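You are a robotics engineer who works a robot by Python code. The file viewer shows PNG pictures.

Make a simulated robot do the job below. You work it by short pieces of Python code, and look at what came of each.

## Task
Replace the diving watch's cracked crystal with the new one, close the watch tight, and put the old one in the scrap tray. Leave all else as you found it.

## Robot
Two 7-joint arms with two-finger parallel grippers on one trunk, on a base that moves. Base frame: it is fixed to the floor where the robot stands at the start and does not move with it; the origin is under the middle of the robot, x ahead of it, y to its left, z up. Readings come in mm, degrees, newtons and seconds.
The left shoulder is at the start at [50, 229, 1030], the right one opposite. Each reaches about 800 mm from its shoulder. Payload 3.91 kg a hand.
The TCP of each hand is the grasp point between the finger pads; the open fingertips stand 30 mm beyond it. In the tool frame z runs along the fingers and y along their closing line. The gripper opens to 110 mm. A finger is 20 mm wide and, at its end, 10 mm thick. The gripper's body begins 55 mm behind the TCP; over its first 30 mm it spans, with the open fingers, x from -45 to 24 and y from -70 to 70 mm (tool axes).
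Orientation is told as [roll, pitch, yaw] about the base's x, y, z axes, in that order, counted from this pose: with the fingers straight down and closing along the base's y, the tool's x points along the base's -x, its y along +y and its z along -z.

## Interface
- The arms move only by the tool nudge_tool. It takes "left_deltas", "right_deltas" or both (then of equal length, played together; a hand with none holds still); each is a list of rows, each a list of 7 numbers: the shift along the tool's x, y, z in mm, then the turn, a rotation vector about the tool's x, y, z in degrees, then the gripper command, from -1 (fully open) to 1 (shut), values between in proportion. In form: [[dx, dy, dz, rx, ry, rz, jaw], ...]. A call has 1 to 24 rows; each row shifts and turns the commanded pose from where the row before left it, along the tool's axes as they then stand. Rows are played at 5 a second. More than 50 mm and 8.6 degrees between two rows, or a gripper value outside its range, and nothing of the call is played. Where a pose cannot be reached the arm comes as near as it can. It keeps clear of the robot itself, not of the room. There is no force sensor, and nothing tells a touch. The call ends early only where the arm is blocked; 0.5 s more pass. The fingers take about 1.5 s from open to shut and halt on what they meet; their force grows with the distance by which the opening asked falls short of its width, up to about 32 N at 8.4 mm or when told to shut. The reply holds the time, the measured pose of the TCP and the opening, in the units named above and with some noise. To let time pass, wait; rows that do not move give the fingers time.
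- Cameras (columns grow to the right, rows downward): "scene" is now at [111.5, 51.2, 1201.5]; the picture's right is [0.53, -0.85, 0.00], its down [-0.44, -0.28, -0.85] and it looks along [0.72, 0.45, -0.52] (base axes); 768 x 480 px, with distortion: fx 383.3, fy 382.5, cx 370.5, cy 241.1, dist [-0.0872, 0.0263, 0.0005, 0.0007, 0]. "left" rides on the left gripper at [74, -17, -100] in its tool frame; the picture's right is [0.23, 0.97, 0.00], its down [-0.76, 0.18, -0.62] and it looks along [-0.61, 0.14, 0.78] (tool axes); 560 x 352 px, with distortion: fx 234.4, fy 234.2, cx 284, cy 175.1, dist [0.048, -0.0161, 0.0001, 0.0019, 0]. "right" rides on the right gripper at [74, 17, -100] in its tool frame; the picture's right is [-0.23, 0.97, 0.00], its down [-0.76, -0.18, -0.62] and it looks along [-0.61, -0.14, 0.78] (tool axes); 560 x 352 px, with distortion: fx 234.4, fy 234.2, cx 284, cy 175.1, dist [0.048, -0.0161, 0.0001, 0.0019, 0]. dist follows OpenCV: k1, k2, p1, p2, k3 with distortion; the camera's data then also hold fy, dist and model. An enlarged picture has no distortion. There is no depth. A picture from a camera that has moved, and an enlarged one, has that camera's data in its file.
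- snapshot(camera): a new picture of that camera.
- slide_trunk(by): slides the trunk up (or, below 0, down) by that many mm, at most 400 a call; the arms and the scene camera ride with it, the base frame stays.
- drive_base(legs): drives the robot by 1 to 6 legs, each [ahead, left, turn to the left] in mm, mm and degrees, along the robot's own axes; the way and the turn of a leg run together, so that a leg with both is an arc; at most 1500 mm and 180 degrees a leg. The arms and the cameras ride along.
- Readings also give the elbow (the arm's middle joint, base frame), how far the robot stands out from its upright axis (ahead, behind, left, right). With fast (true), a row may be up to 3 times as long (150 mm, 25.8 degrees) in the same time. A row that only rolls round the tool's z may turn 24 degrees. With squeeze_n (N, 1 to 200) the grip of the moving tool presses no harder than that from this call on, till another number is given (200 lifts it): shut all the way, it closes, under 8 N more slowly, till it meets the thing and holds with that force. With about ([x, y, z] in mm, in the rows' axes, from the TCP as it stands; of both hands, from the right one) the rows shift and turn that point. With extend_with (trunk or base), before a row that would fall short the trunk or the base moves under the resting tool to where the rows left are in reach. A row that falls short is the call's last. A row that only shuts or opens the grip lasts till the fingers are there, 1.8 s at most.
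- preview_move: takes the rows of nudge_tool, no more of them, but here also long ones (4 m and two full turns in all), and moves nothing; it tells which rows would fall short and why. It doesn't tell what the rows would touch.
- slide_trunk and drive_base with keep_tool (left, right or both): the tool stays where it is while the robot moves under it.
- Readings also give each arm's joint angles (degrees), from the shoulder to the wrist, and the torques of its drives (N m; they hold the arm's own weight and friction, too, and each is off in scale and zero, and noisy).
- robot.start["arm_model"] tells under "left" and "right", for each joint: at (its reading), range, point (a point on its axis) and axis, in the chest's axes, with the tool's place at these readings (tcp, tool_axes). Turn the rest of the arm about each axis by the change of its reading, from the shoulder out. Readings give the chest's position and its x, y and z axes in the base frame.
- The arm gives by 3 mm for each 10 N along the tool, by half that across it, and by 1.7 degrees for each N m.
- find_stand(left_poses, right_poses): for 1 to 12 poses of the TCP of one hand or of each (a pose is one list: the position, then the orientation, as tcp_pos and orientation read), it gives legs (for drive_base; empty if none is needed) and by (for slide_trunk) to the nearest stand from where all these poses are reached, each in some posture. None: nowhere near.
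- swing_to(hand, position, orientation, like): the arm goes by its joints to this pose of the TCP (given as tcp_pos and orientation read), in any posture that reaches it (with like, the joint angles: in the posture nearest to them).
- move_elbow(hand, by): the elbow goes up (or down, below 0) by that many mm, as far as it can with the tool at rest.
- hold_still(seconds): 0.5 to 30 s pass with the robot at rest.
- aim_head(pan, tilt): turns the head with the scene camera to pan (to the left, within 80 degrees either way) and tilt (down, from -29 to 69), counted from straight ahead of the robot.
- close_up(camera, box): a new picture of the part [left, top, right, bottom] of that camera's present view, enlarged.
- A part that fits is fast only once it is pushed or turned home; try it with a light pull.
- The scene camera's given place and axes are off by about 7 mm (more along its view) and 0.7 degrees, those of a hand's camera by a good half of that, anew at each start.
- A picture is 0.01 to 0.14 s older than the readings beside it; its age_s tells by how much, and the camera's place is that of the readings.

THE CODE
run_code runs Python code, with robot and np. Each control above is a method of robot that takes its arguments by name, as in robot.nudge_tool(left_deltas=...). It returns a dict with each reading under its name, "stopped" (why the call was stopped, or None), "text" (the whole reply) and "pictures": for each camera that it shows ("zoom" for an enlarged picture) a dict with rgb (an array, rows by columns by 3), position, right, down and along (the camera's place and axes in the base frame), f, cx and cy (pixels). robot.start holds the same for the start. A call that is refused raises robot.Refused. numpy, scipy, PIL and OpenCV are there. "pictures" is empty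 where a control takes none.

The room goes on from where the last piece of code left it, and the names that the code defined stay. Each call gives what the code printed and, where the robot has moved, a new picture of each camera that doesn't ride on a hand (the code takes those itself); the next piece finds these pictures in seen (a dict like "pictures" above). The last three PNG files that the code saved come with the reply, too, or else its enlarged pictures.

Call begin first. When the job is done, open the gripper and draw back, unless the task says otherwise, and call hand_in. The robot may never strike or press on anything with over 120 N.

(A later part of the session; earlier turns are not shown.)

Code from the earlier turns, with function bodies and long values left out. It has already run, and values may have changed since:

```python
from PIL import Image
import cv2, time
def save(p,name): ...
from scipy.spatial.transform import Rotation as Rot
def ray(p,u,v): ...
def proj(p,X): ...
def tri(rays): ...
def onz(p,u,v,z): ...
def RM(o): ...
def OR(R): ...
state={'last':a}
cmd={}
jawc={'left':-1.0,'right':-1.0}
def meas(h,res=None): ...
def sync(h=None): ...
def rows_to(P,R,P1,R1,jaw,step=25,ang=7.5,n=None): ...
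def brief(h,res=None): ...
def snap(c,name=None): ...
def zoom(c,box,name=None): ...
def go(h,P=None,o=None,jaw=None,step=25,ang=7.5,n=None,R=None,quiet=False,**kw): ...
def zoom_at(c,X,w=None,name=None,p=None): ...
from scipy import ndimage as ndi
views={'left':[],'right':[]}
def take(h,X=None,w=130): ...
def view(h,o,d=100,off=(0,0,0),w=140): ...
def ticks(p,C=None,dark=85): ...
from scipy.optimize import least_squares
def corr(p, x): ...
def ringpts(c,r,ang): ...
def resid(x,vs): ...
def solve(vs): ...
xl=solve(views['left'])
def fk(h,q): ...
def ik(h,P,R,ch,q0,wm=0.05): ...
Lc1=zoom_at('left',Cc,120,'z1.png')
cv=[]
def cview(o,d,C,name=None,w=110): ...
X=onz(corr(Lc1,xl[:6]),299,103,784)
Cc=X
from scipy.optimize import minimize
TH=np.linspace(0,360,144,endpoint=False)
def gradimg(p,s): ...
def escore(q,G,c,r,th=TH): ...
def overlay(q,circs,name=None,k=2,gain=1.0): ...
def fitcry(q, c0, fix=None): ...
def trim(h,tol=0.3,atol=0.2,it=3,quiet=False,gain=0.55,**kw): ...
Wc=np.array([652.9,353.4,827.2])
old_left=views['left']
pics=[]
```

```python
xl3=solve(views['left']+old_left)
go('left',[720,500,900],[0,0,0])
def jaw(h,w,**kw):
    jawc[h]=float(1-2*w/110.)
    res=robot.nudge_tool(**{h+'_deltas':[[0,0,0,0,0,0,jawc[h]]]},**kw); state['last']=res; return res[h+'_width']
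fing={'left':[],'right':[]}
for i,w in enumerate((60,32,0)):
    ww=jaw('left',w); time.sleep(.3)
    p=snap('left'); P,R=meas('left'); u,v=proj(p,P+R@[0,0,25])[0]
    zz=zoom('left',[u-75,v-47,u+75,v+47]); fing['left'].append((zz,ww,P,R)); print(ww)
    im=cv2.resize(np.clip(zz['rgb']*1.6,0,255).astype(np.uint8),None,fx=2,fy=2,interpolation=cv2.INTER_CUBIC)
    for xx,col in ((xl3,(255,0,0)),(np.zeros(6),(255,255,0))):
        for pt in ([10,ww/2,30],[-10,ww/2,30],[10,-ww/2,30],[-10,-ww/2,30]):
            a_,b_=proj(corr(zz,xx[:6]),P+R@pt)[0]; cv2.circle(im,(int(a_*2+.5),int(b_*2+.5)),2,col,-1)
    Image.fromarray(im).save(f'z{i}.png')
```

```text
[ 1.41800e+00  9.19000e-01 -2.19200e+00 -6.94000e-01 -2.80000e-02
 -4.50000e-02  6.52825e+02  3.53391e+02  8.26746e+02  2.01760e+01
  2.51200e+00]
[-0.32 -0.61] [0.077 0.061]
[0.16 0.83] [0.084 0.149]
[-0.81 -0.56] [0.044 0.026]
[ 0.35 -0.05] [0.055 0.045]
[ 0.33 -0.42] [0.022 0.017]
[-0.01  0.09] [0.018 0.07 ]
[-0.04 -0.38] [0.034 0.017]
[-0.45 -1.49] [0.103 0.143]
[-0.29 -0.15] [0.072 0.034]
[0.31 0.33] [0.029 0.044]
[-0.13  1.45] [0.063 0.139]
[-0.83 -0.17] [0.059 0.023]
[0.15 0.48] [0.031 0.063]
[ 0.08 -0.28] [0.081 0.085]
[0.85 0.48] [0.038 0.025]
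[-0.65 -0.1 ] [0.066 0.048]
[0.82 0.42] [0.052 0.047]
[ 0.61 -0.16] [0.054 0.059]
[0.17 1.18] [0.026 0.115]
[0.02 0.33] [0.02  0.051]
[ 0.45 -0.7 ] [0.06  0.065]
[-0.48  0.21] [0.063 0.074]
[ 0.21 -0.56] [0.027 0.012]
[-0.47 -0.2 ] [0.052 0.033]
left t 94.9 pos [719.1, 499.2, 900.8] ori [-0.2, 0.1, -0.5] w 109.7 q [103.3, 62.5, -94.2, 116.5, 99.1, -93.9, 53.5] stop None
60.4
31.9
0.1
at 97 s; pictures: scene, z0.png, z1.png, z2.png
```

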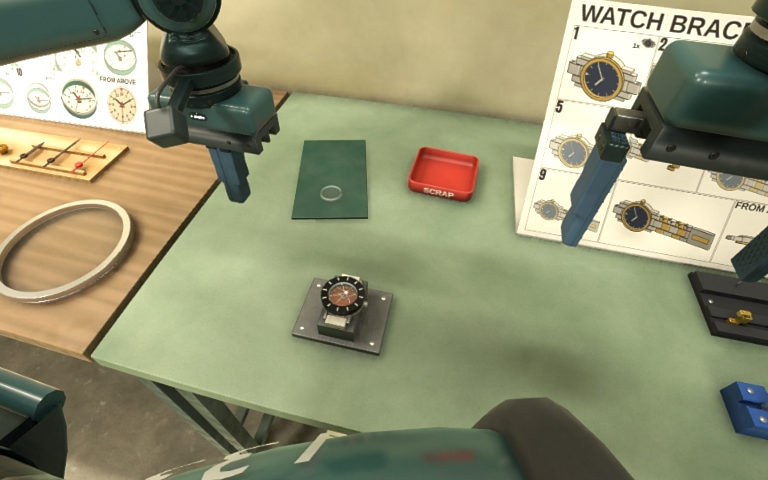

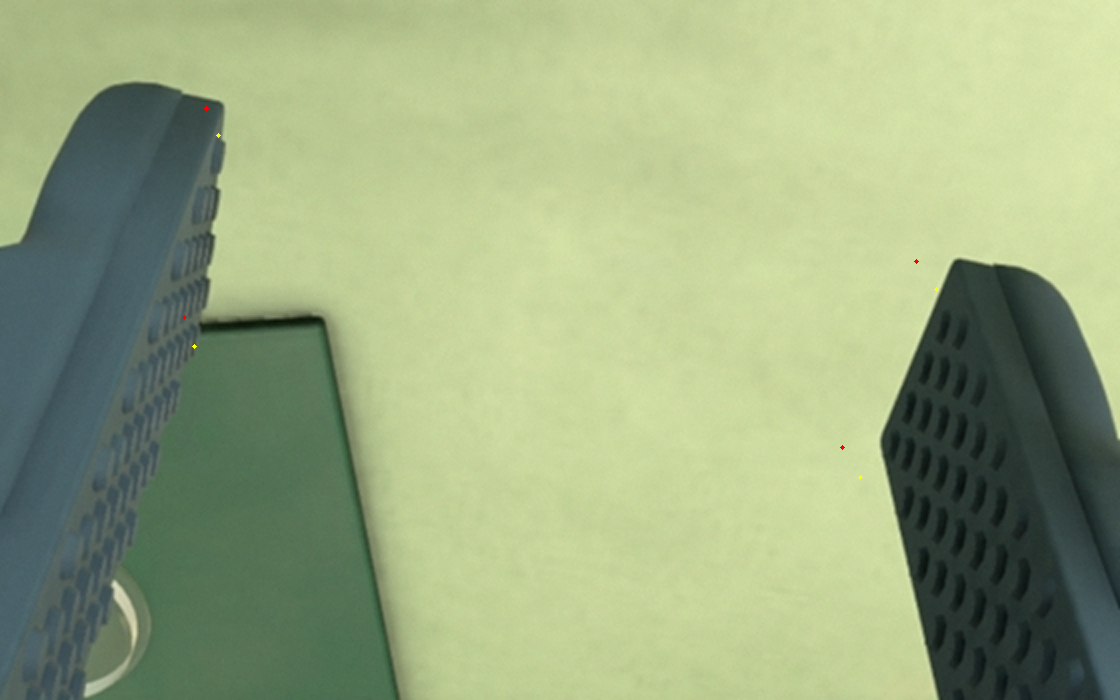

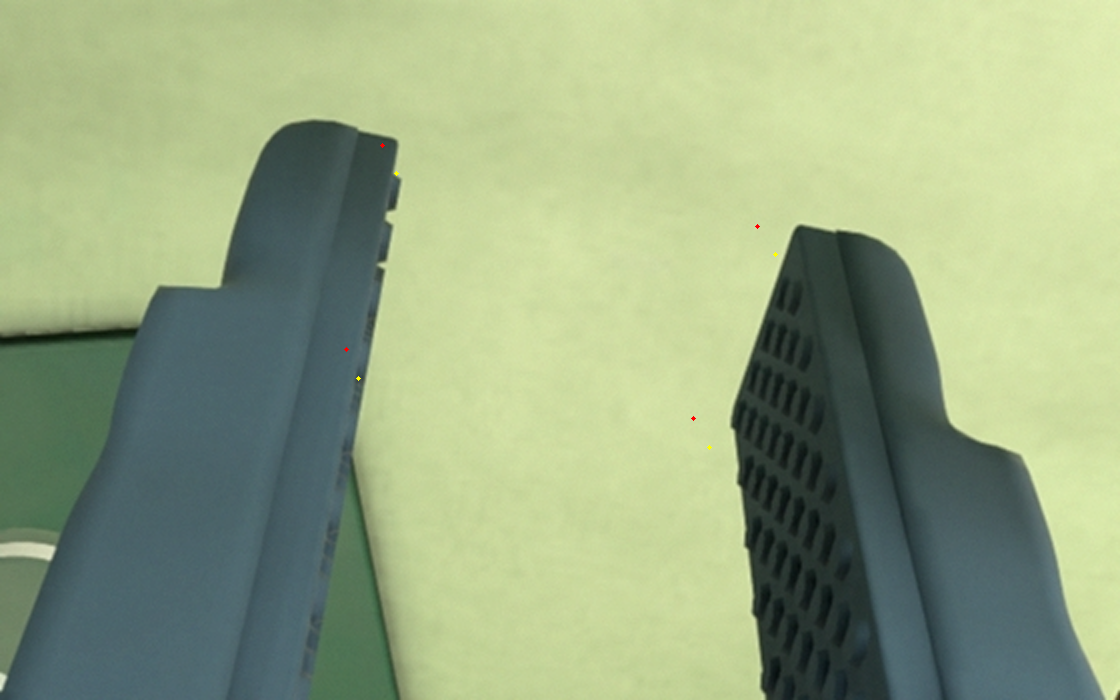

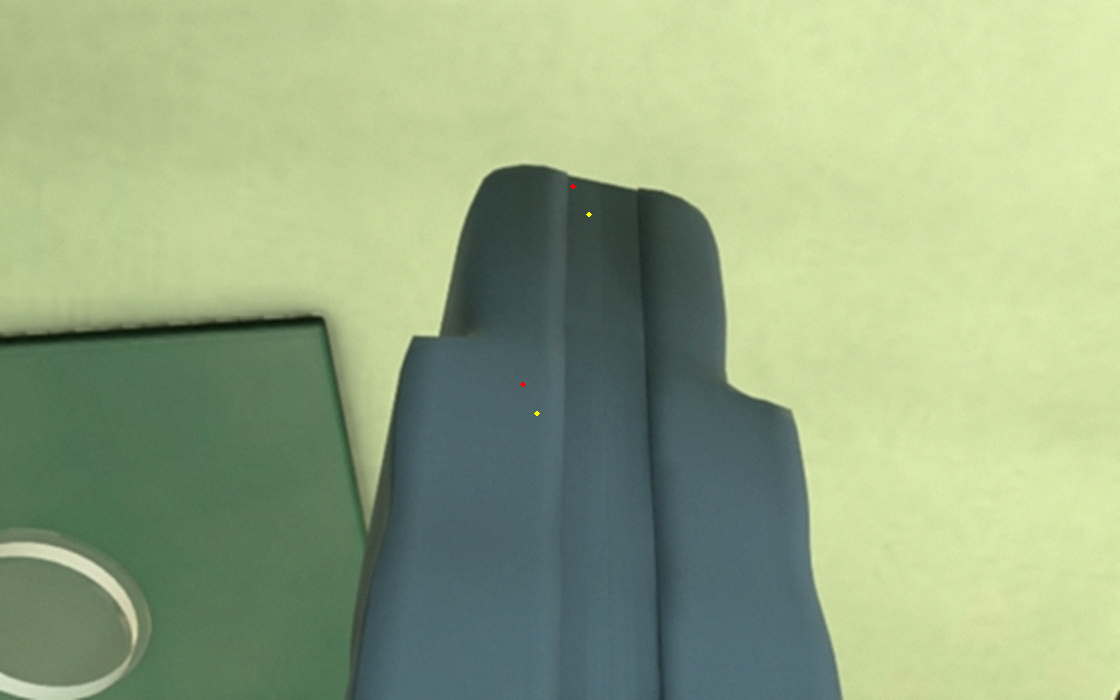

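```python
jaw('left',110)
go('left',[680,640,960],[0,0,0])
sync('right')
go('right',[653,300,960],[0,0,0])
print(state['last']['text'])
pics=[]
for o,d in (([0,0,0],100),([0,0,0],60),([0,0,60],60),([0,0,0],60),([0,0,-60],60),([0,0,-120],60),([0,0,-180],60),([0,0,-120],60),([0,0,-60],60),([0,0,0],60)):
    pics.append(view('right',o,d,w=150))
xr=solve(views['right'])
```

```text
left t 101.2 pos [681.8, 640.7, 960.2] ori [-0.3, 0.0, -0.5] w 109.8 q [108.2, 82.3, -87.1, 111.4, 100.5, -108.4, 30.3] stop None
right t 103.3 pos [652.5, 301.3, 959.5] ori [-0.3, 0.1, 0.2] w 110.2 q [138.0, -0.6, -113.8, 99.5, -41.5, 66.8, -101.4] stop None
time_s: 103.3
left_tcp_pos: [681.9, 640.3, 960.1]
left_orientation: [-0.2, 0.1, -0.5]
left_width: 109.8
left_joint angles: [108.3, 82.2, -87.0, 111.3, 100.6, -108.7, 30.4]
left_joint torques: [7.9, -2.55, 5.21, -0.76, 0.0, 0.04, 0.04]
left_elbow: [426.7, 768.9, 1049.6]
right_tcp_pos: [652.5, 301.3, 959.5]
right_orientation: [-0.3, 0.1, 0.2]
right_width: 110.2
right_joint angles: [138.0, -0.6, -113.8, 99.5, -41.5, 66.8, -101.4]
right_joint torques: [8.24, 4.01, 3.6, -3.65, -0.12, -0.1, 0.03]
right_elbow: [586.2, 27.8, 1256.9]
right joints allow a turn about the tool's z of: [120.0, -90.0]
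trunk travel left (down, up): [-250.0, 253.0]
robot x, y, heading: [320.2, 233.8, 0.1]
stands out: [408.0, 295.0, 594.0, 295.0]
chest position: [320.6, 234.6, 1030.0]
chest axes: [[1.0, 0.0037, 0.0], [-0.0037, 1.0, 0.0002], [0.0, -0.0002, 1.0]]
head pan, tilt: [15.1, 48.0]
right t 104.3 pos [652.3, 352.7, 927.1] ori [-0.3, 0.1, 0.2] w 110.2 q [134.0, -10.7, -114.4, 91.4, -41.8, 64.7, -99.6] stop None
   n 12 [648.29 351.34] 19.8 2.46
right t 105.2 pos [651.2, 352.9, 887.3] ori [-0.3, 0.1, 0.2] w 110.2 q [131.3, -12.9, -118.0, 93.3, -44.0, 58.9, -98.1] stop None
   n 12 [647.74 351.43] 19.8 2.41
right t 107.2 pos [652.7, 354.1, 887.6] ori [0.1, 0.0, 60.4] w 110.2 q [121.7, -8.7, -109.7, 93.1, -57.0, 67.0, -150.8] stop None
   n 12 [650.29 350.57] 19.72 2.39
right t 109.2 pos [652.0, 354.2, 887.2] ori [0.1, -0.1, -0.1] w 110.2 q [131.1, -12.8, -117.7, 93.0, -44.3, 59.1, -97.6] stop None
   n 12 [647.89 352.16] 19.81 2.35
right t 111.2 pos [651.9, 354.3, 887.0] ori [0.0, 0.1, -60.0] w 110.2 q [133.2, -14.0, -119.5, 93.0, -40.9, 57.5, -39.6] stop None
   n 12 [649.48 355.12] 19.88 2.31
right t 113.5 pos [652.3, 354.4, 887.7] ori [-0.1, 0.0, -120.1] w 110.2 q [133.8, -14.2, -119.9, 92.9, -39.8, 57.2, 19.5] stop None
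   n 12 [652.8  357.74] 19.69 2.32
right t 115.7 pos [652.4, 353.7, 886.8] ori [-0.3, -0.1, -180.0] w 110.2 q [133.2, -13.8, -119.5, 93.2, -41.1, 57.3, 80.2] stop None
   n 12 [656.03 354.76] 19.85 2.37
right t 117.8 pos [652.8, 352.8, 887.7] ori [-0.1, 0.1, -119.9] w 110.2 q [123.3, -9.3, -111.0, 93.0, -55.1, 65.8, 28.3] stop None
   n 12 [651.32 357.11] 19.82 2.43
right t 120.0 pos [653.2, 353.0, 889.0] ori [0.0, 0.1, -60.1] w 110.2 q [115.5, -6.8, -104.3, 93.3, -64.5, 72.7, -26.8] stop None
   n 12 [648.76 355.41] 19.83 2.39
right t 122.1 pos [653.7, 352.9, 889.1] ori [0.2, 0.2, 0.2] w 110.2 q [109.5, -5.5, -98.8, 93.1, -70.8, 78.7, -84.9] stop None
   n 12 [647.91 350.69] 19.82 2.4
[ 3.10500e+00  1.67570e+01 -1.89970e+01 -4.80000e-02 -6.07000e-01
  1.32100e+00  6.51658e+02  3.53228e+02  8.48583e+02  2.02870e+01
  9.02000e-01]
[-0.   -0.02] [0.065 0.078]
[0.36 0.12] [0.061 0.045]
[-1.38 -0.27] [0.073 0.105]
[-0.22  0.28] [0.043 0.055]
[-0.67 -0.67] [0.05  0.042]
[0.  0.8] [0.025 0.04 ]
[0.19 0.68] [0.092 0.106]
[ 0.66 -0.53] [0.071 0.044]
[-0.07 -0.27] [0.034 0.032]
[ 1.14 -0.12] [0.076 0.028]
at 122 s; pictures: scene, 180_zoom.png, 183_zoom.png, 186_zoom.png
```

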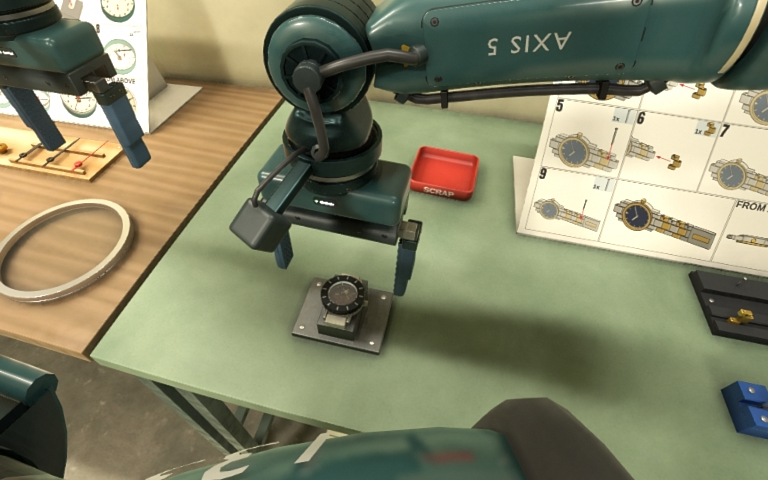

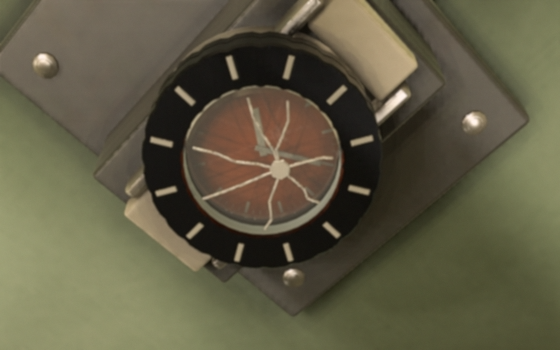

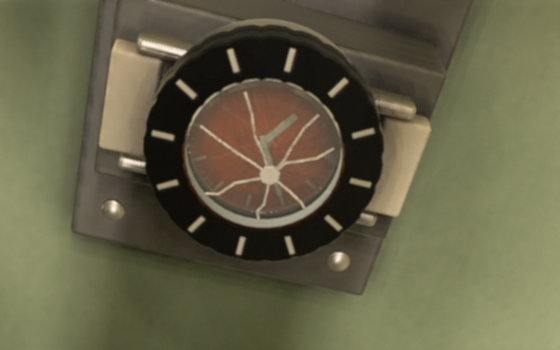

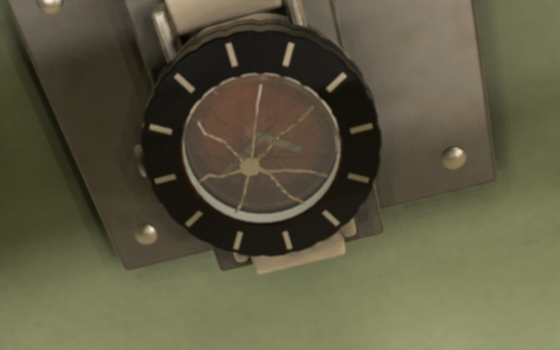

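```python
def solve2(vs,zfix=826.7,rfix=20.18):
    x0=np.r_[np.zeros(6),Wc,20.18,2.5]
    s=least_squares(lambda x:np.r_[np.concatenate(resid(x,vs)).ravel(),x[:3]/3,x[3:6]/0.3,(x[8]-zfix)*10,(x[9]-rfix)*200],x0)
    print(s.x.round(3)); print([tuple(e.mean(0).round(2)) for e in resid(s.x,vs)])
    return s.x
xr=solve2(views['right'])
go('right',[680,260,900],[0,0,0])
def fingerpics(h,xx,ws=(60,32,8)):
  for i,w in enumerate(ws):
    ww=jaw(h,w); time.sleep(.3)
    p=snap(h); P,R=meas(h); u,v=proj(p,P+R@[0,0,25])[0]
    zz=zoom(h,[u-75,v-47,u+75,v+47]); fing[h].append((zz,ww,P,R)); print(ww)
    im=cv2.resize(np.clip(zz['rgb']*1.6,0,255).astype(np.uint8),None,fx=2,fy=2,interpolation=cv2.INTER_CUBIC)
    for x_,col in ((xx,(255,0,0)),(np.zeros(6),(255,255,0))):
        for pt in ([10,ww/2+1,30],[-10,ww/2+1,30],[10,-ww/2-1,30],[-10,-ww/2-1,30]):
            a_,b_=proj(corr(zz,x_[:6]),P+R@pt)[0]; cv2.circle(im,(int(a_*2+.5),int(b_*2+.5)),2,col,-1)
    Image.fromarray(im).save(f'z{i}.png')
fingerpics('right',xr)
```

```text
[ 1.68000e+00  2.86200e+00 -9.09000e-01 -3.80000e-02  1.66000e-01
  1.24000e-01  6.51654e+02  3.53229e+02  8.26698e+02  2.01800e+01
  2.34800e+00]
[(np.float64(0.2), np.float64(-0.07)), (np.float64(0.38), np.float64(0.2)), (np.float64(-1.43), np.float64(-0.27)), (np.float64(-0.3), np.float64(0.23)), (np.float64(-0.69), np.float64(-0.7)), (np.float64(0.01), np.float64(0.82)), (np.float64(0.24), np.float64(0.7)), (np.float64(0.64), np.float64(-0.56)), (np.float64(-0.1), np.float64(-0.24)), (np.float64(1.07), np.float64(-0.07))]
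right t 123.3 pos [680.6, 260.3, 899.9] ori [0.3, 0.1, 0.1] w 110.2 q [110.2, 11.9, -99.2, 104.9, -71.9, 80.3, -90.1] stop None
59.5
32.5
8.8
at 126 s; pictures: scene, z0.png, z1.png, z2.png
```

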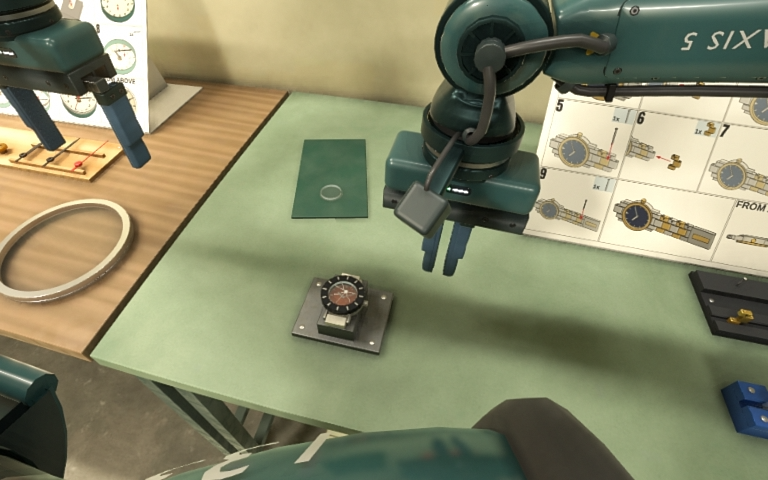

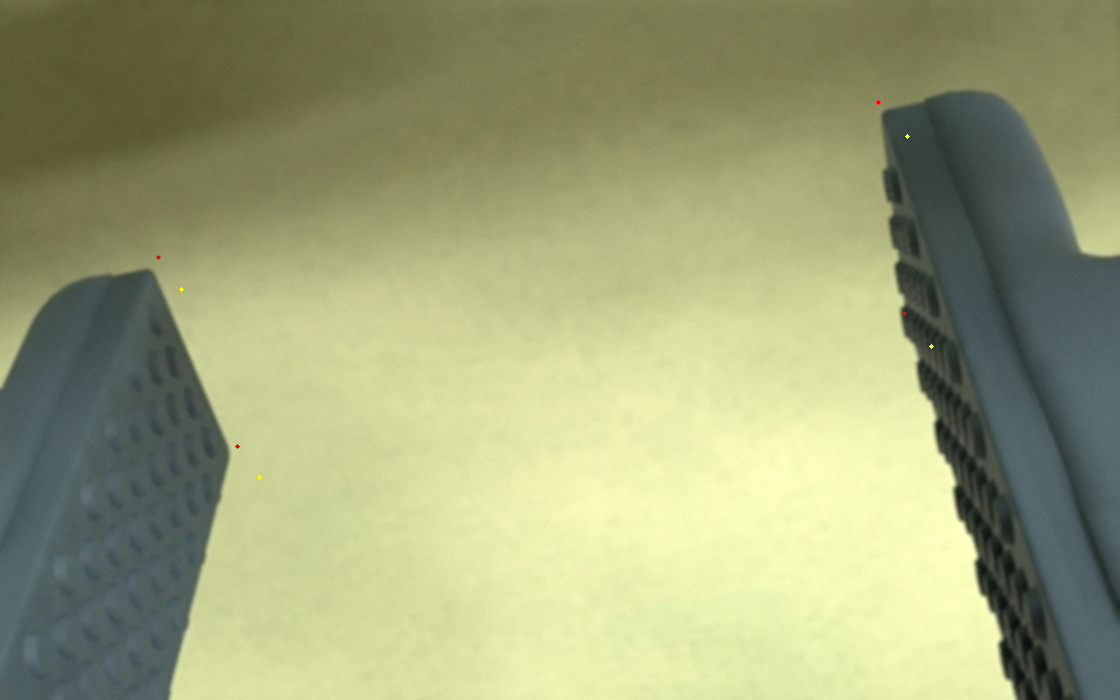

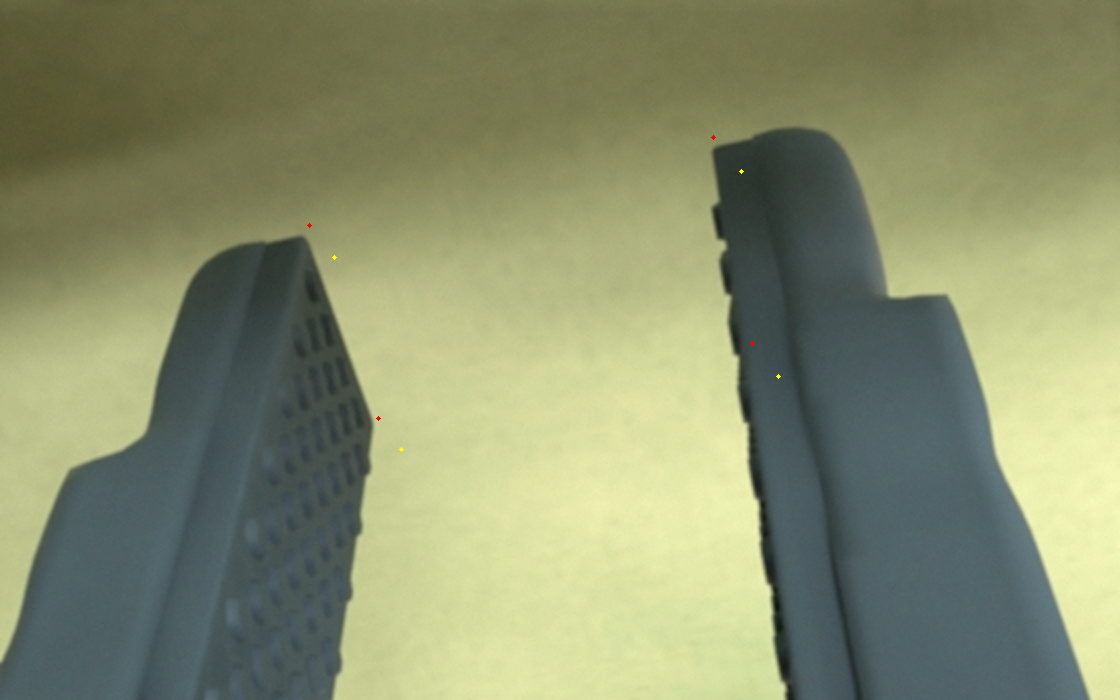

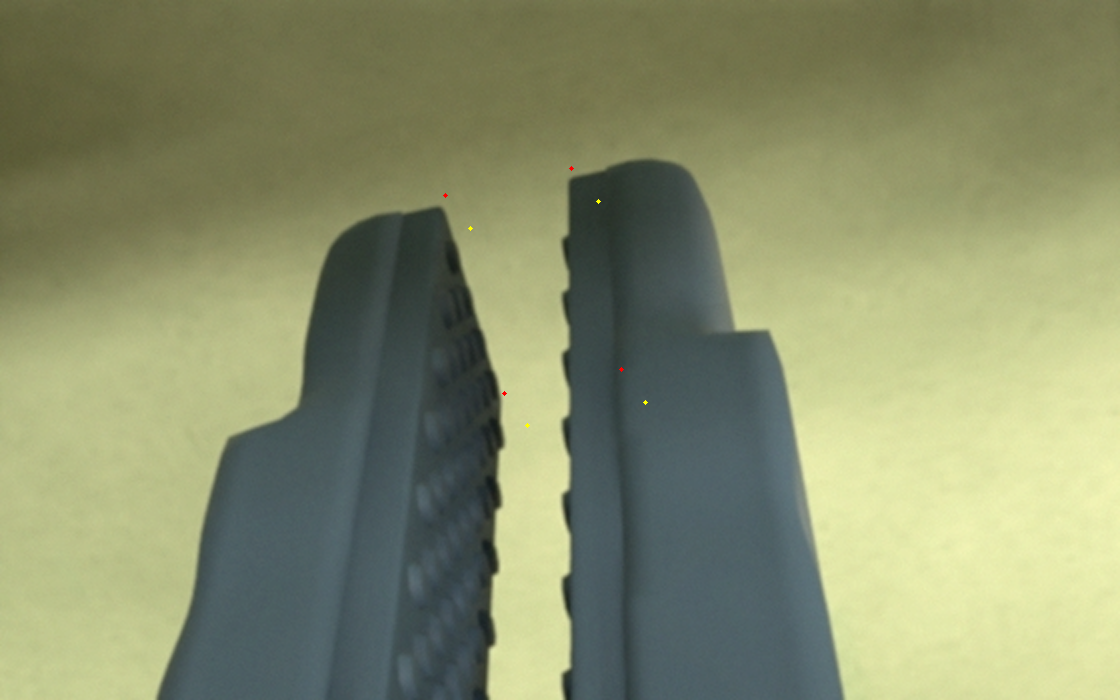

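```python
obs={'right':[(0,10,-1,151,269),(0,10,1,882,113),(0,-10,-1,230,455),(1,10,-1,305,236),(1,10,1,712,149),(1,-10,-1,373,427),(2,10,-1,442,207),(2,10,1,569,178)],
     'left':[(0,10,-1,223,103),(0,10,1,957,259),(0,-10,1,881,441),(1,10,-1,398,140),(1,10,1,797,225),(1,-10,1,732,420)]}
XF={}
for h,x0 in (('right',xr),('left',xl3)):
    def f(x):
        o=[]
        for i,sx,sy,u,v in obs[h]:
            zz,ww,P,R=fing[h][i]
            o+=list((proj(corr(zz,x[:6]),P+R@[sx*x[6],sy*(ww/2+x[7]),30])[0]-[(u-.5)/2,(v-.5)/2])/6/0.15)
        return np.r_[o,(x[:3]-x0[:3])/2,(x[3:6]-x0[3:6])/0.3,(x[6]-1)/.05,(x[7]-1)/.3]
    s=least_squares(f,np.r_[x0[:6],1,1]); XF[h]=s.x[:6]; print(h,s.x.round(2),np.round(s.fun[:-8]*.15,2))
def ringfit(p,xx,C=None,r=20.18):
    q=corr(p,xx); t=ticks(q,C); k=np.round((t['ang']-t['ph'])/30); C=Wc if C is None else C
    s=least_squares(lambda x:(proj(q,ringpts(x[:3],r,k*30+x[3]))-t['uv']).ravel(),np.r_[t['c'],C[2],t['ph']])
    return s.x,t['n'],np.abs(s.fun).max()
p=views['left'][3][0]; x,n,e=ringfit(p,xl3[:6]); print(x,n,e); q=corr(p,xl3[:6]); c=x[:3]
im=overlay(q,[(c,24.3),(c-[0,0,5],24.3),(c-[0,0,10],24.3),(c,15.6),(c-[0,0,17],23)],None,k=3,gain=2.2)
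Image.fromarray(im[:750,350:1400][::-1,::-1]).save('z0.png')
pz=views['left'][6][0]; x,n,e=ringfit(pz,xl3[:6]); print(x,n,e); q=corr(pz,xl3[:6]); c=x[:3]
im=overlay(q,[(c,24.3),(c-[0,0,10],24.3),(c,15.6)],None,k=2,gain=2.2); Image.fromarray(im).save('z1.png')
```

```text
right [ 1.89  1.74  1.18 -0.02  0.18  0.07  0.98  0.97] [ 0.04 -0.03 -0.11 -0.04  0.02  0.01 -0.04  0.01  0.09 -0.04 -0.03  0.01
  0.01 -0.04  0.04  0.1 ]
left [-0.62  1.17 -2.19 -0.72 -0.2   0.15  1.    1.06] [-0.03  0.02 -0.   -0.02 -0.06  0.33  0.02  0.02  0.04 -0.01  0.01 -0.34]
[652.53186292 352.95320971 826.59849386   2.48456341] 12 0.41865487019362035
[652.8903108  353.74714562 826.82949115   2.54664298] 12 0.2918879481461545
at 126 s; pictures: z0.png, z1.png
```

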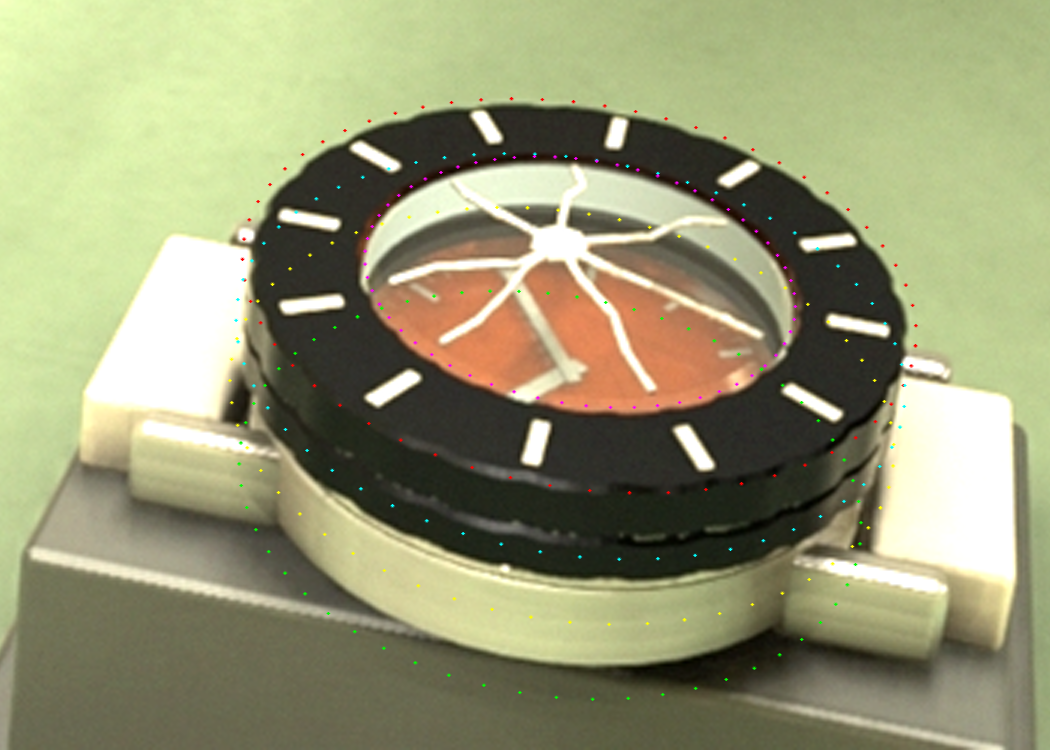

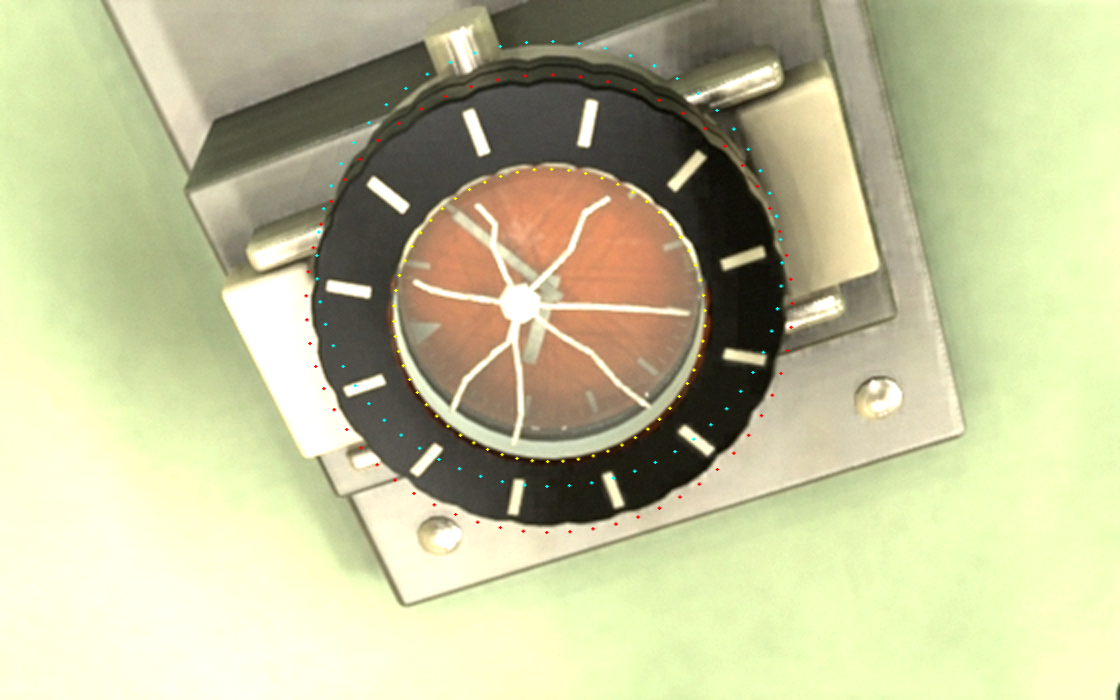

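```python
jaw('right',62)
go('right',[652,353,890],[0,0,0])
go('right',None,[0,0,-120]); go('right',None,[0,0,-240])
go('left',[653,520,920],[0,-25,-60])
OBS=([653,485,852],[0,-50,-90])
go('left',*OBS)
print(state['last']['left_elbow'])
def side(name='z1.png',C=None,w=94,k=2,gain=1.5,h='left'):
    C=Wc+[0,0,0] if C is None else C
    p=snap(h); q=corr(p,XF[h]); u,v=proj(q,C)[0]; hh=w*352/560
    l=min(max(u-w/2,0),560-w); t=min(max(v-hh/2,0),352-hh)
    zz=zoom(h,[l,t,l+w,t+hh])
    im=cv2.resize(np.clip(zz['rgb']*gain,0,255).astype(np.uint8),None,fx=k,fy=k,interpolation=cv2.INTER_CUBIC)[::-1,::-1]
    if name: Image.fromarray(im).save(name)
    return zz
snap('left','l.png')
sv=side()
def rel(h,C=None,name=None,w=140):
    C=Wc if C is None else C
    time.sleep(.25)
    p=snap(h); q=corr(p,XF[h]); u,v=proj(q,C)[0]; hh=w*352/560
    l=min(max(u-w/2,0),560-w); t=min(max(v-hh/2,0),352-hh)
    zz=zoom(h,[l,t,l+w,t+hh],name)
    x,n,e=ringfit(zz,XF[h],C)
    P,R=toolpose(h,zz); d=R.T@(x[:3]-P)
    print(' ring',x.round(2),'n',n,'err',round(e,2),'in tool',d.round(2))
    return x,d,zz
CAMT={'left':(np.array([74,-17,-100.]),),'right':(np.array([74,17,-100.]),)}
MOUNT={}
for h in ('left','right'):
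    Ts=[]
    for zz,ww,P,R in fing[h]:
        Rc=np.stack([zz['right'],zz['down'],zz['along']],1); Ts.append((R.T@(zz['position']-P),R.T@Rc))
    U,_,Vt=np.linalg.svd(np.mean([t[1] for t in Ts],0)); MOUNT[h]=(np.mean([t[0] for t in Ts],0),U@Vt); print(h,[t[0].round(2) for t in Ts])
def toolpose(h,p):
    Rc=np.stack([p['right'],p['down'],p['along']],1); R=Rc@MOUNT[h][1].T
    return np.array(p['position'])-R@MOUNT[h][0],R
rel('right',name='z2.png');
```

```text
right t 128.1 pos [651.8, 352.2, 890.8] ori [0.1, 0.1, 0.1] w 62.2 q [109.4, -5.3, -98.2, 93.5, -70.9, 79.2, -84.4] stop None
right t 131.6 pos [652.1, 352.7, 890.5] ori [0.0, -0.1, -119.9] w 62.2 q [123.6, -9.1, -110.7, 93.2, -54.9, 66.0, 28.6] stop None
right t 135.3 pos [651.9, 352.8, 890.0] ori [-0.1, -0.1, 119.9] w 62.2 q [136.3, -15.3, -121.6, 93.4, -36.5, 55.6, 137.5] stop None
left t 137.5 pos [653.5, 518.9, 921.1] ori [-0.2, -24.9, -60.1] w 109.8 q [102.7, 90.7, -88.3, 132.7, 107.4, -76.9, -17.6] stop None
left t 139.2 pos [654.6, 485.0, 852.5] ori [-0.4, -50.0, -90.1] w 109.8 q [89.2, 88.7, -100.5, 121.3, 132.9, -59.3, -75.4] stop None
[397.5, 774.9, 1028.5]
left [array([  74.85,  -15.4 , -100.12]), array([  74.85,  -15.4 , -100.12]), array([  74.85,  -15.4 , -100.12])]
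right [array([  74.75,   16.98, -101.31]), array([  74.75,   16.98, -101.31]), array([  74.75,   16.98, -101.31])]
 ring [650.92 353.02 823.53   2.35] n 7 err 0.22 in tool [ 0.79 -0.47 64.08]
at 139 s; pictures: scene, l.png, z1.png, z2.png
```

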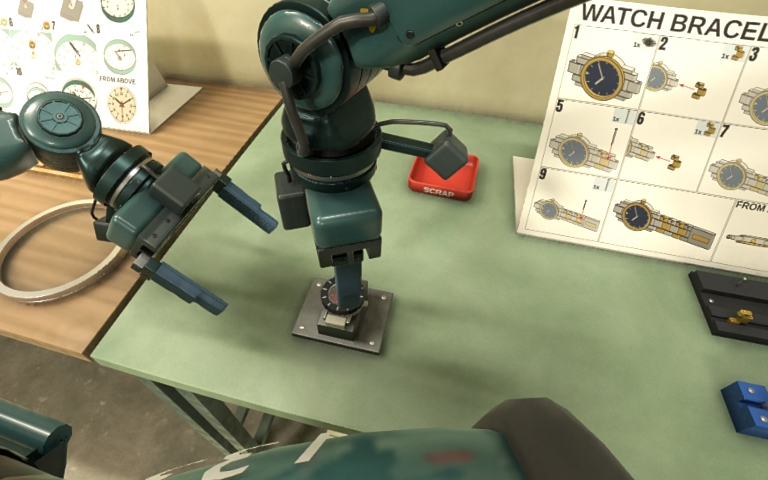

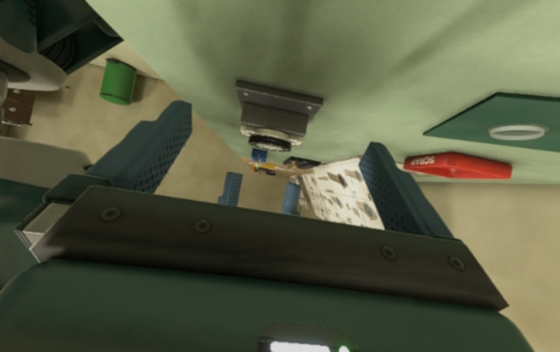

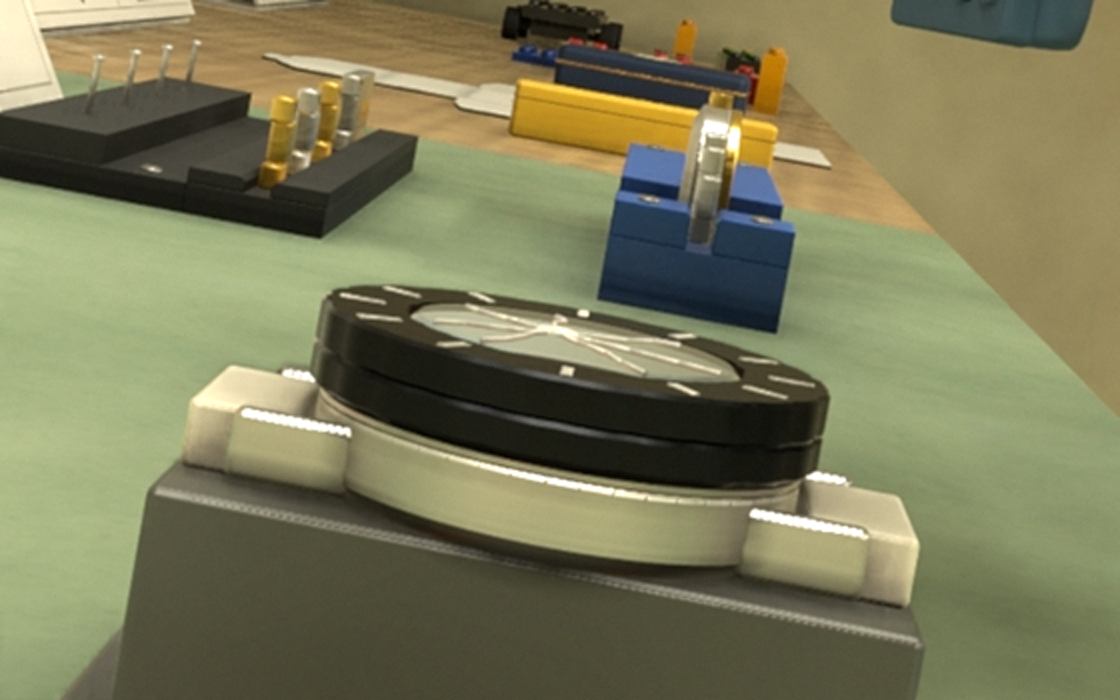

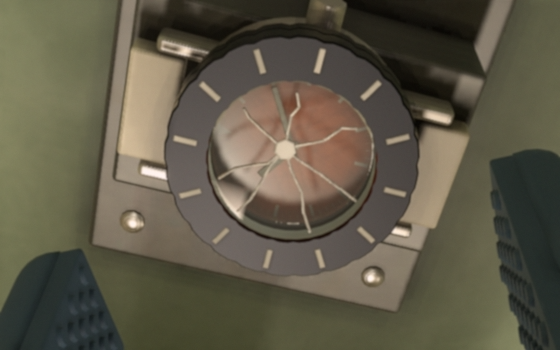

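```python
def nud(h,d=(0,0,0),rv=(0,0,0),n=1,quiet=False,**kw):
    P,R=cmd[h]; d=np.array(d,float)
    return go(h,P+R@d,R=R@Rot.from_rotvec(np.radians(rv)).as_matrix(),n=n,quiet=quiet,**kw)
def ticks(p,C=None,dark=110):
    C=Wc if C is None else C
    im=np.asarray(p['rgb']).astype(float); g=im.mean(2)
    gs=cv2.GaussianBlur(g,(0,0),0.7)
    sc=p['f']/((C-p['position'])@p['along'])
    k=int(sc*3.0)|1
    bg=cv2.morphologyEx(gs,cv2.MORPH_OPEN,cv2.getStructuringElement(cv2.MORPH_ELLIPSE,(k,k)))
    th=gs-bg
    lab,n=ndi.label((th>28)&(bg<dark))
    out=[]
    for i,sl in enumerate(ndi.find_objects(lab),1):
        m=lab==i; A=m.sum()/sc**2
        if not 1.2<A<9: continue
        md=ndi.binary_dilation(m,iterations=2); ring=ndi.binary_dilation(m,iterations=4)&~md
        if np.percentile(gs[ring],85)>dark: continue
        w=np.clip(th-8,0,None)*md; yy,xx=np.nonzero(md)
        u,v=(w[yy,xx]*xx).sum()/w.sum(),(w[yy,xx]*yy).sum()/w.sum()
        X=onz(p,u,v,C[2])
        if np.linalg.norm(X[:2]-C[:2])<32: out.append((u,v,X[0],X[1]))
    out=np.array(out); best=None
    import itertools
    for tr in itertools.combinations(range(len(out)),3):
        q=out[list(tr),2:4]
        try: s=np.linalg.solve(np.c_[2*q,np.ones(3)],(q**2).sum(1))
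        except: continue
        rr=np.sqrt(s[2]+s[:2]@s[:2]); inl=np.abs(np.linalg.norm(out[:,2:4]-s[:2],axis=1)-rr)<0.35
        if 18.5<rr<22 and (best is None or inl.sum()>best.sum()): best=inl
    out=out[best]; q=out[:,2:4]
    s=np.linalg.lstsq(np.c_[2*q,np.ones(len(q))],(q**2).sum(1),rcond=None)[0]
    rr=np.sqrt(s[2]+s[:2]@s[:2]); an=np.degrees(np.arctan2(q[:,1]-s[1],q[:,0]-s[0]))
    ph=np.degrees(np.angle(np.exp(1j*np.radians(an*12)).mean()))/12
    ok=np.abs((an-ph+15)%30-15)<3
    if ok.sum()>=4 and not ok.all():
        out=out[ok];an=an[ok];ph=np.degrees(np.angle(np.exp(1j*np.radians(an*12)).mean()))/12
    return dict(uv=out[:,:2],ang=an,c=s[:2],r=rr,ph=ph,n=len(out))
nud('right',[0.6,-0.4,30],n=4)
x,d,zz=rel('right',name='z2.png')
sv=side(w=120)
```

```text
right t 140.4 pos [652.5, 352.9, 860.7] ori [-0.1, -0.1, 120.0] w 62.2 q [131.4, -15.9, -122.3, 93.9, -42.0, 53.4, 140.9] stop None
 ring [652.2  354.28 824.78   2.46] n 12 err 0.56 in tool [ 3.100e-01 -2.000e-02  3.362e+01]
at 140 s; pictures: scene, z2.png, z1.png
```

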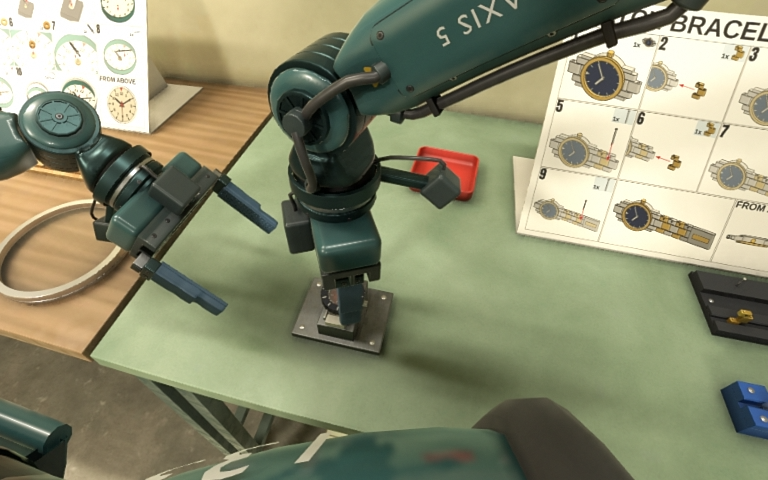

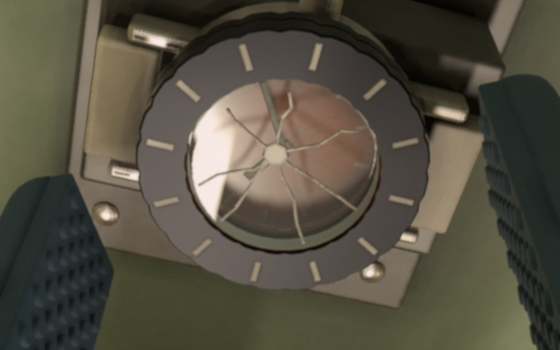

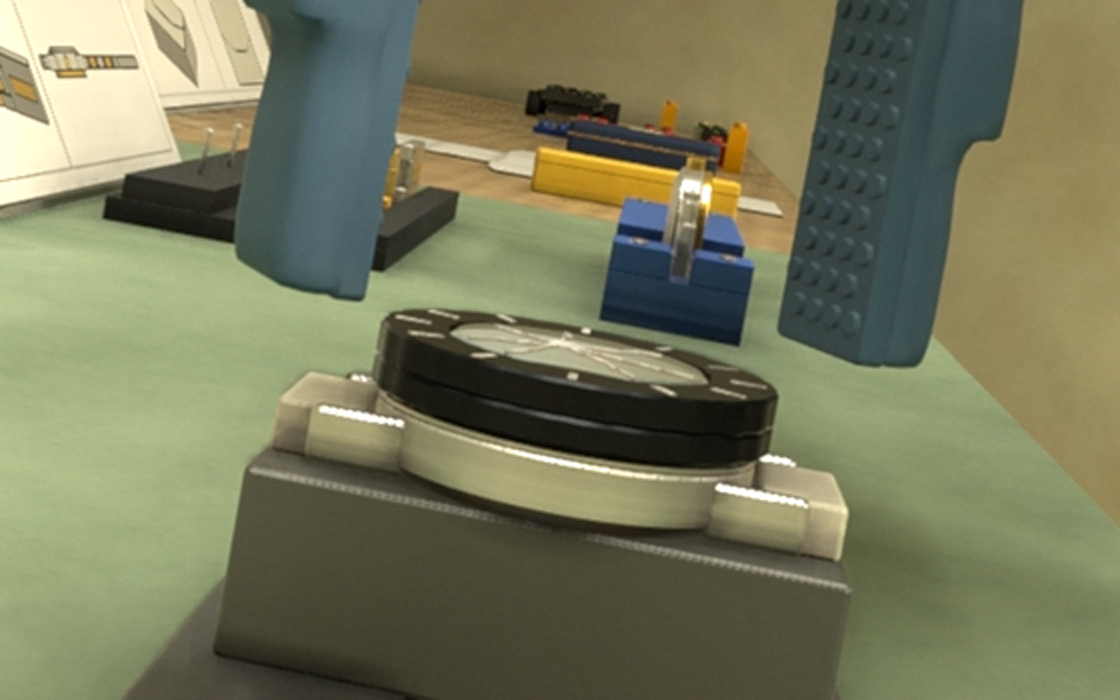

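```python
nud('right',[0.2,0,9.2],n=3)
x,d,zz=rel('right',name='z2.png')
sv=side(w=120)
```

```text
right t 141.3 pos [653.1, 353.1, 851.8] ori [0.0, -0.2, 120.0] w 62.2 q [128.6, -15.1, -121.5, 94.1, -46.1, 53.9, 143.2] stop None
 ring [652.39 354.83 824.56   2.33] n 12 err 0.59 in tool [-0.89  0.03 24.03]
at 141 s; pictures: scene, z2.png, z1.png
```

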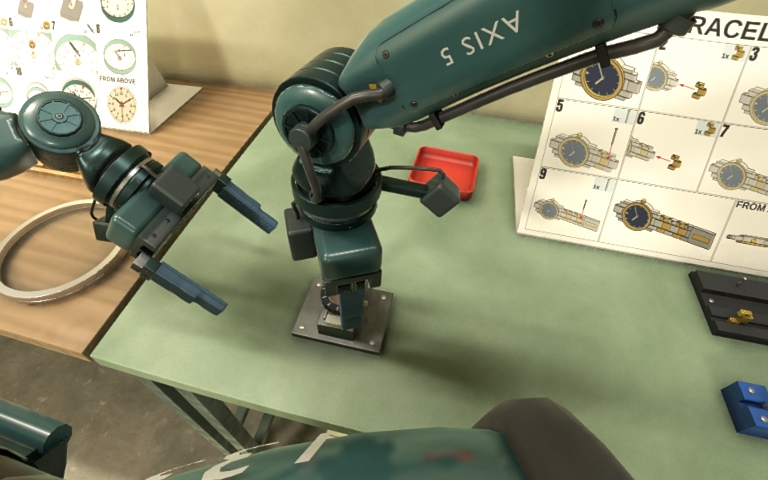

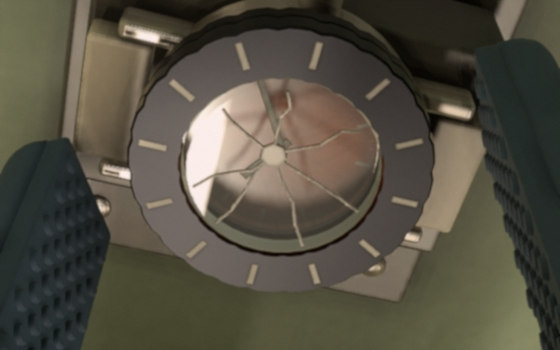

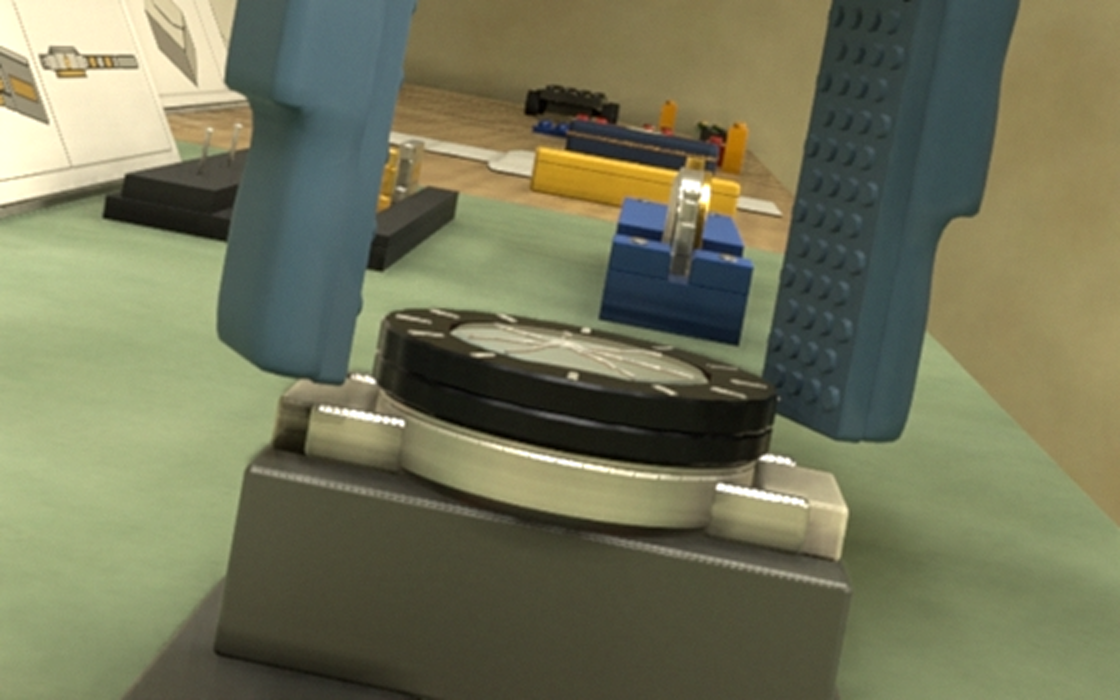

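```python
nud('right',[-0.9,0,0])
x,d,zz=rel('right')
print(jaw('right',0))
x,d,zz=rel('right')
T0=state['last']['right_joint torques']; print(T0); G0=cmd['right']
for i in range(2):
    nud('right',rv=[0,0,-10],n=2); print(state['last']['right_joint torques'])
    x,d,zz=rel('right',name='z2.png')
sv=side(w=120)
```

```text
right t 141.6 pos [653.1, 352.9, 851.0] ori [0.0, -0.1, 120.0] w 62.2 q [128.6, -15.3, -121.4, 93.9, -46.1, 53.9, 143.3] stop None
 ring [652.69 352.91 824.78   2.41] n 12 err 0.51 in tool [-0.06  0.32 24.2 ]
46.5
 ring [653.39 352.35 826.19   2.18] n 9 err 3.77 in tool [ 0.96  0.08 22.79]
[7.98, 4.3, 3.42, -2.87, -0.06, 0.04, 0.02]
right t 143.5 pos [652.7, 353.4, 850.9] ori [-0.1, 0.1, 129.7] w 46.5 q [127.1, -14.5, -120.2, 93.8, -48.4, 55.3, 135.0] stop None
[7.99, 4.54, 3.95, -3.01, -0.53, -0.05, -0.24]
 ring [652.19 353.26 825.03  10.51] n 11 err 0.55 in tool [ 0.54  0.07 24.4 ]
right t 144.3 pos [652.9, 353.3, 851.1] ori [0.1, 0.2, 139.8] w 46.1 q [125.6, -13.9, -118.9, 93.6, -50.7, 56.9, 126.3] stop None
[7.41, 3.65, 5.05, -3.69, -0.2, -0.42, -0.33]
 ring [652.99 353.91 823.68 -12.3 ] n 12 err 0.59 in tool [ 0.24  0.03 24.51]
at 144 s; pictures: scene, z2.png, z1.png
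```

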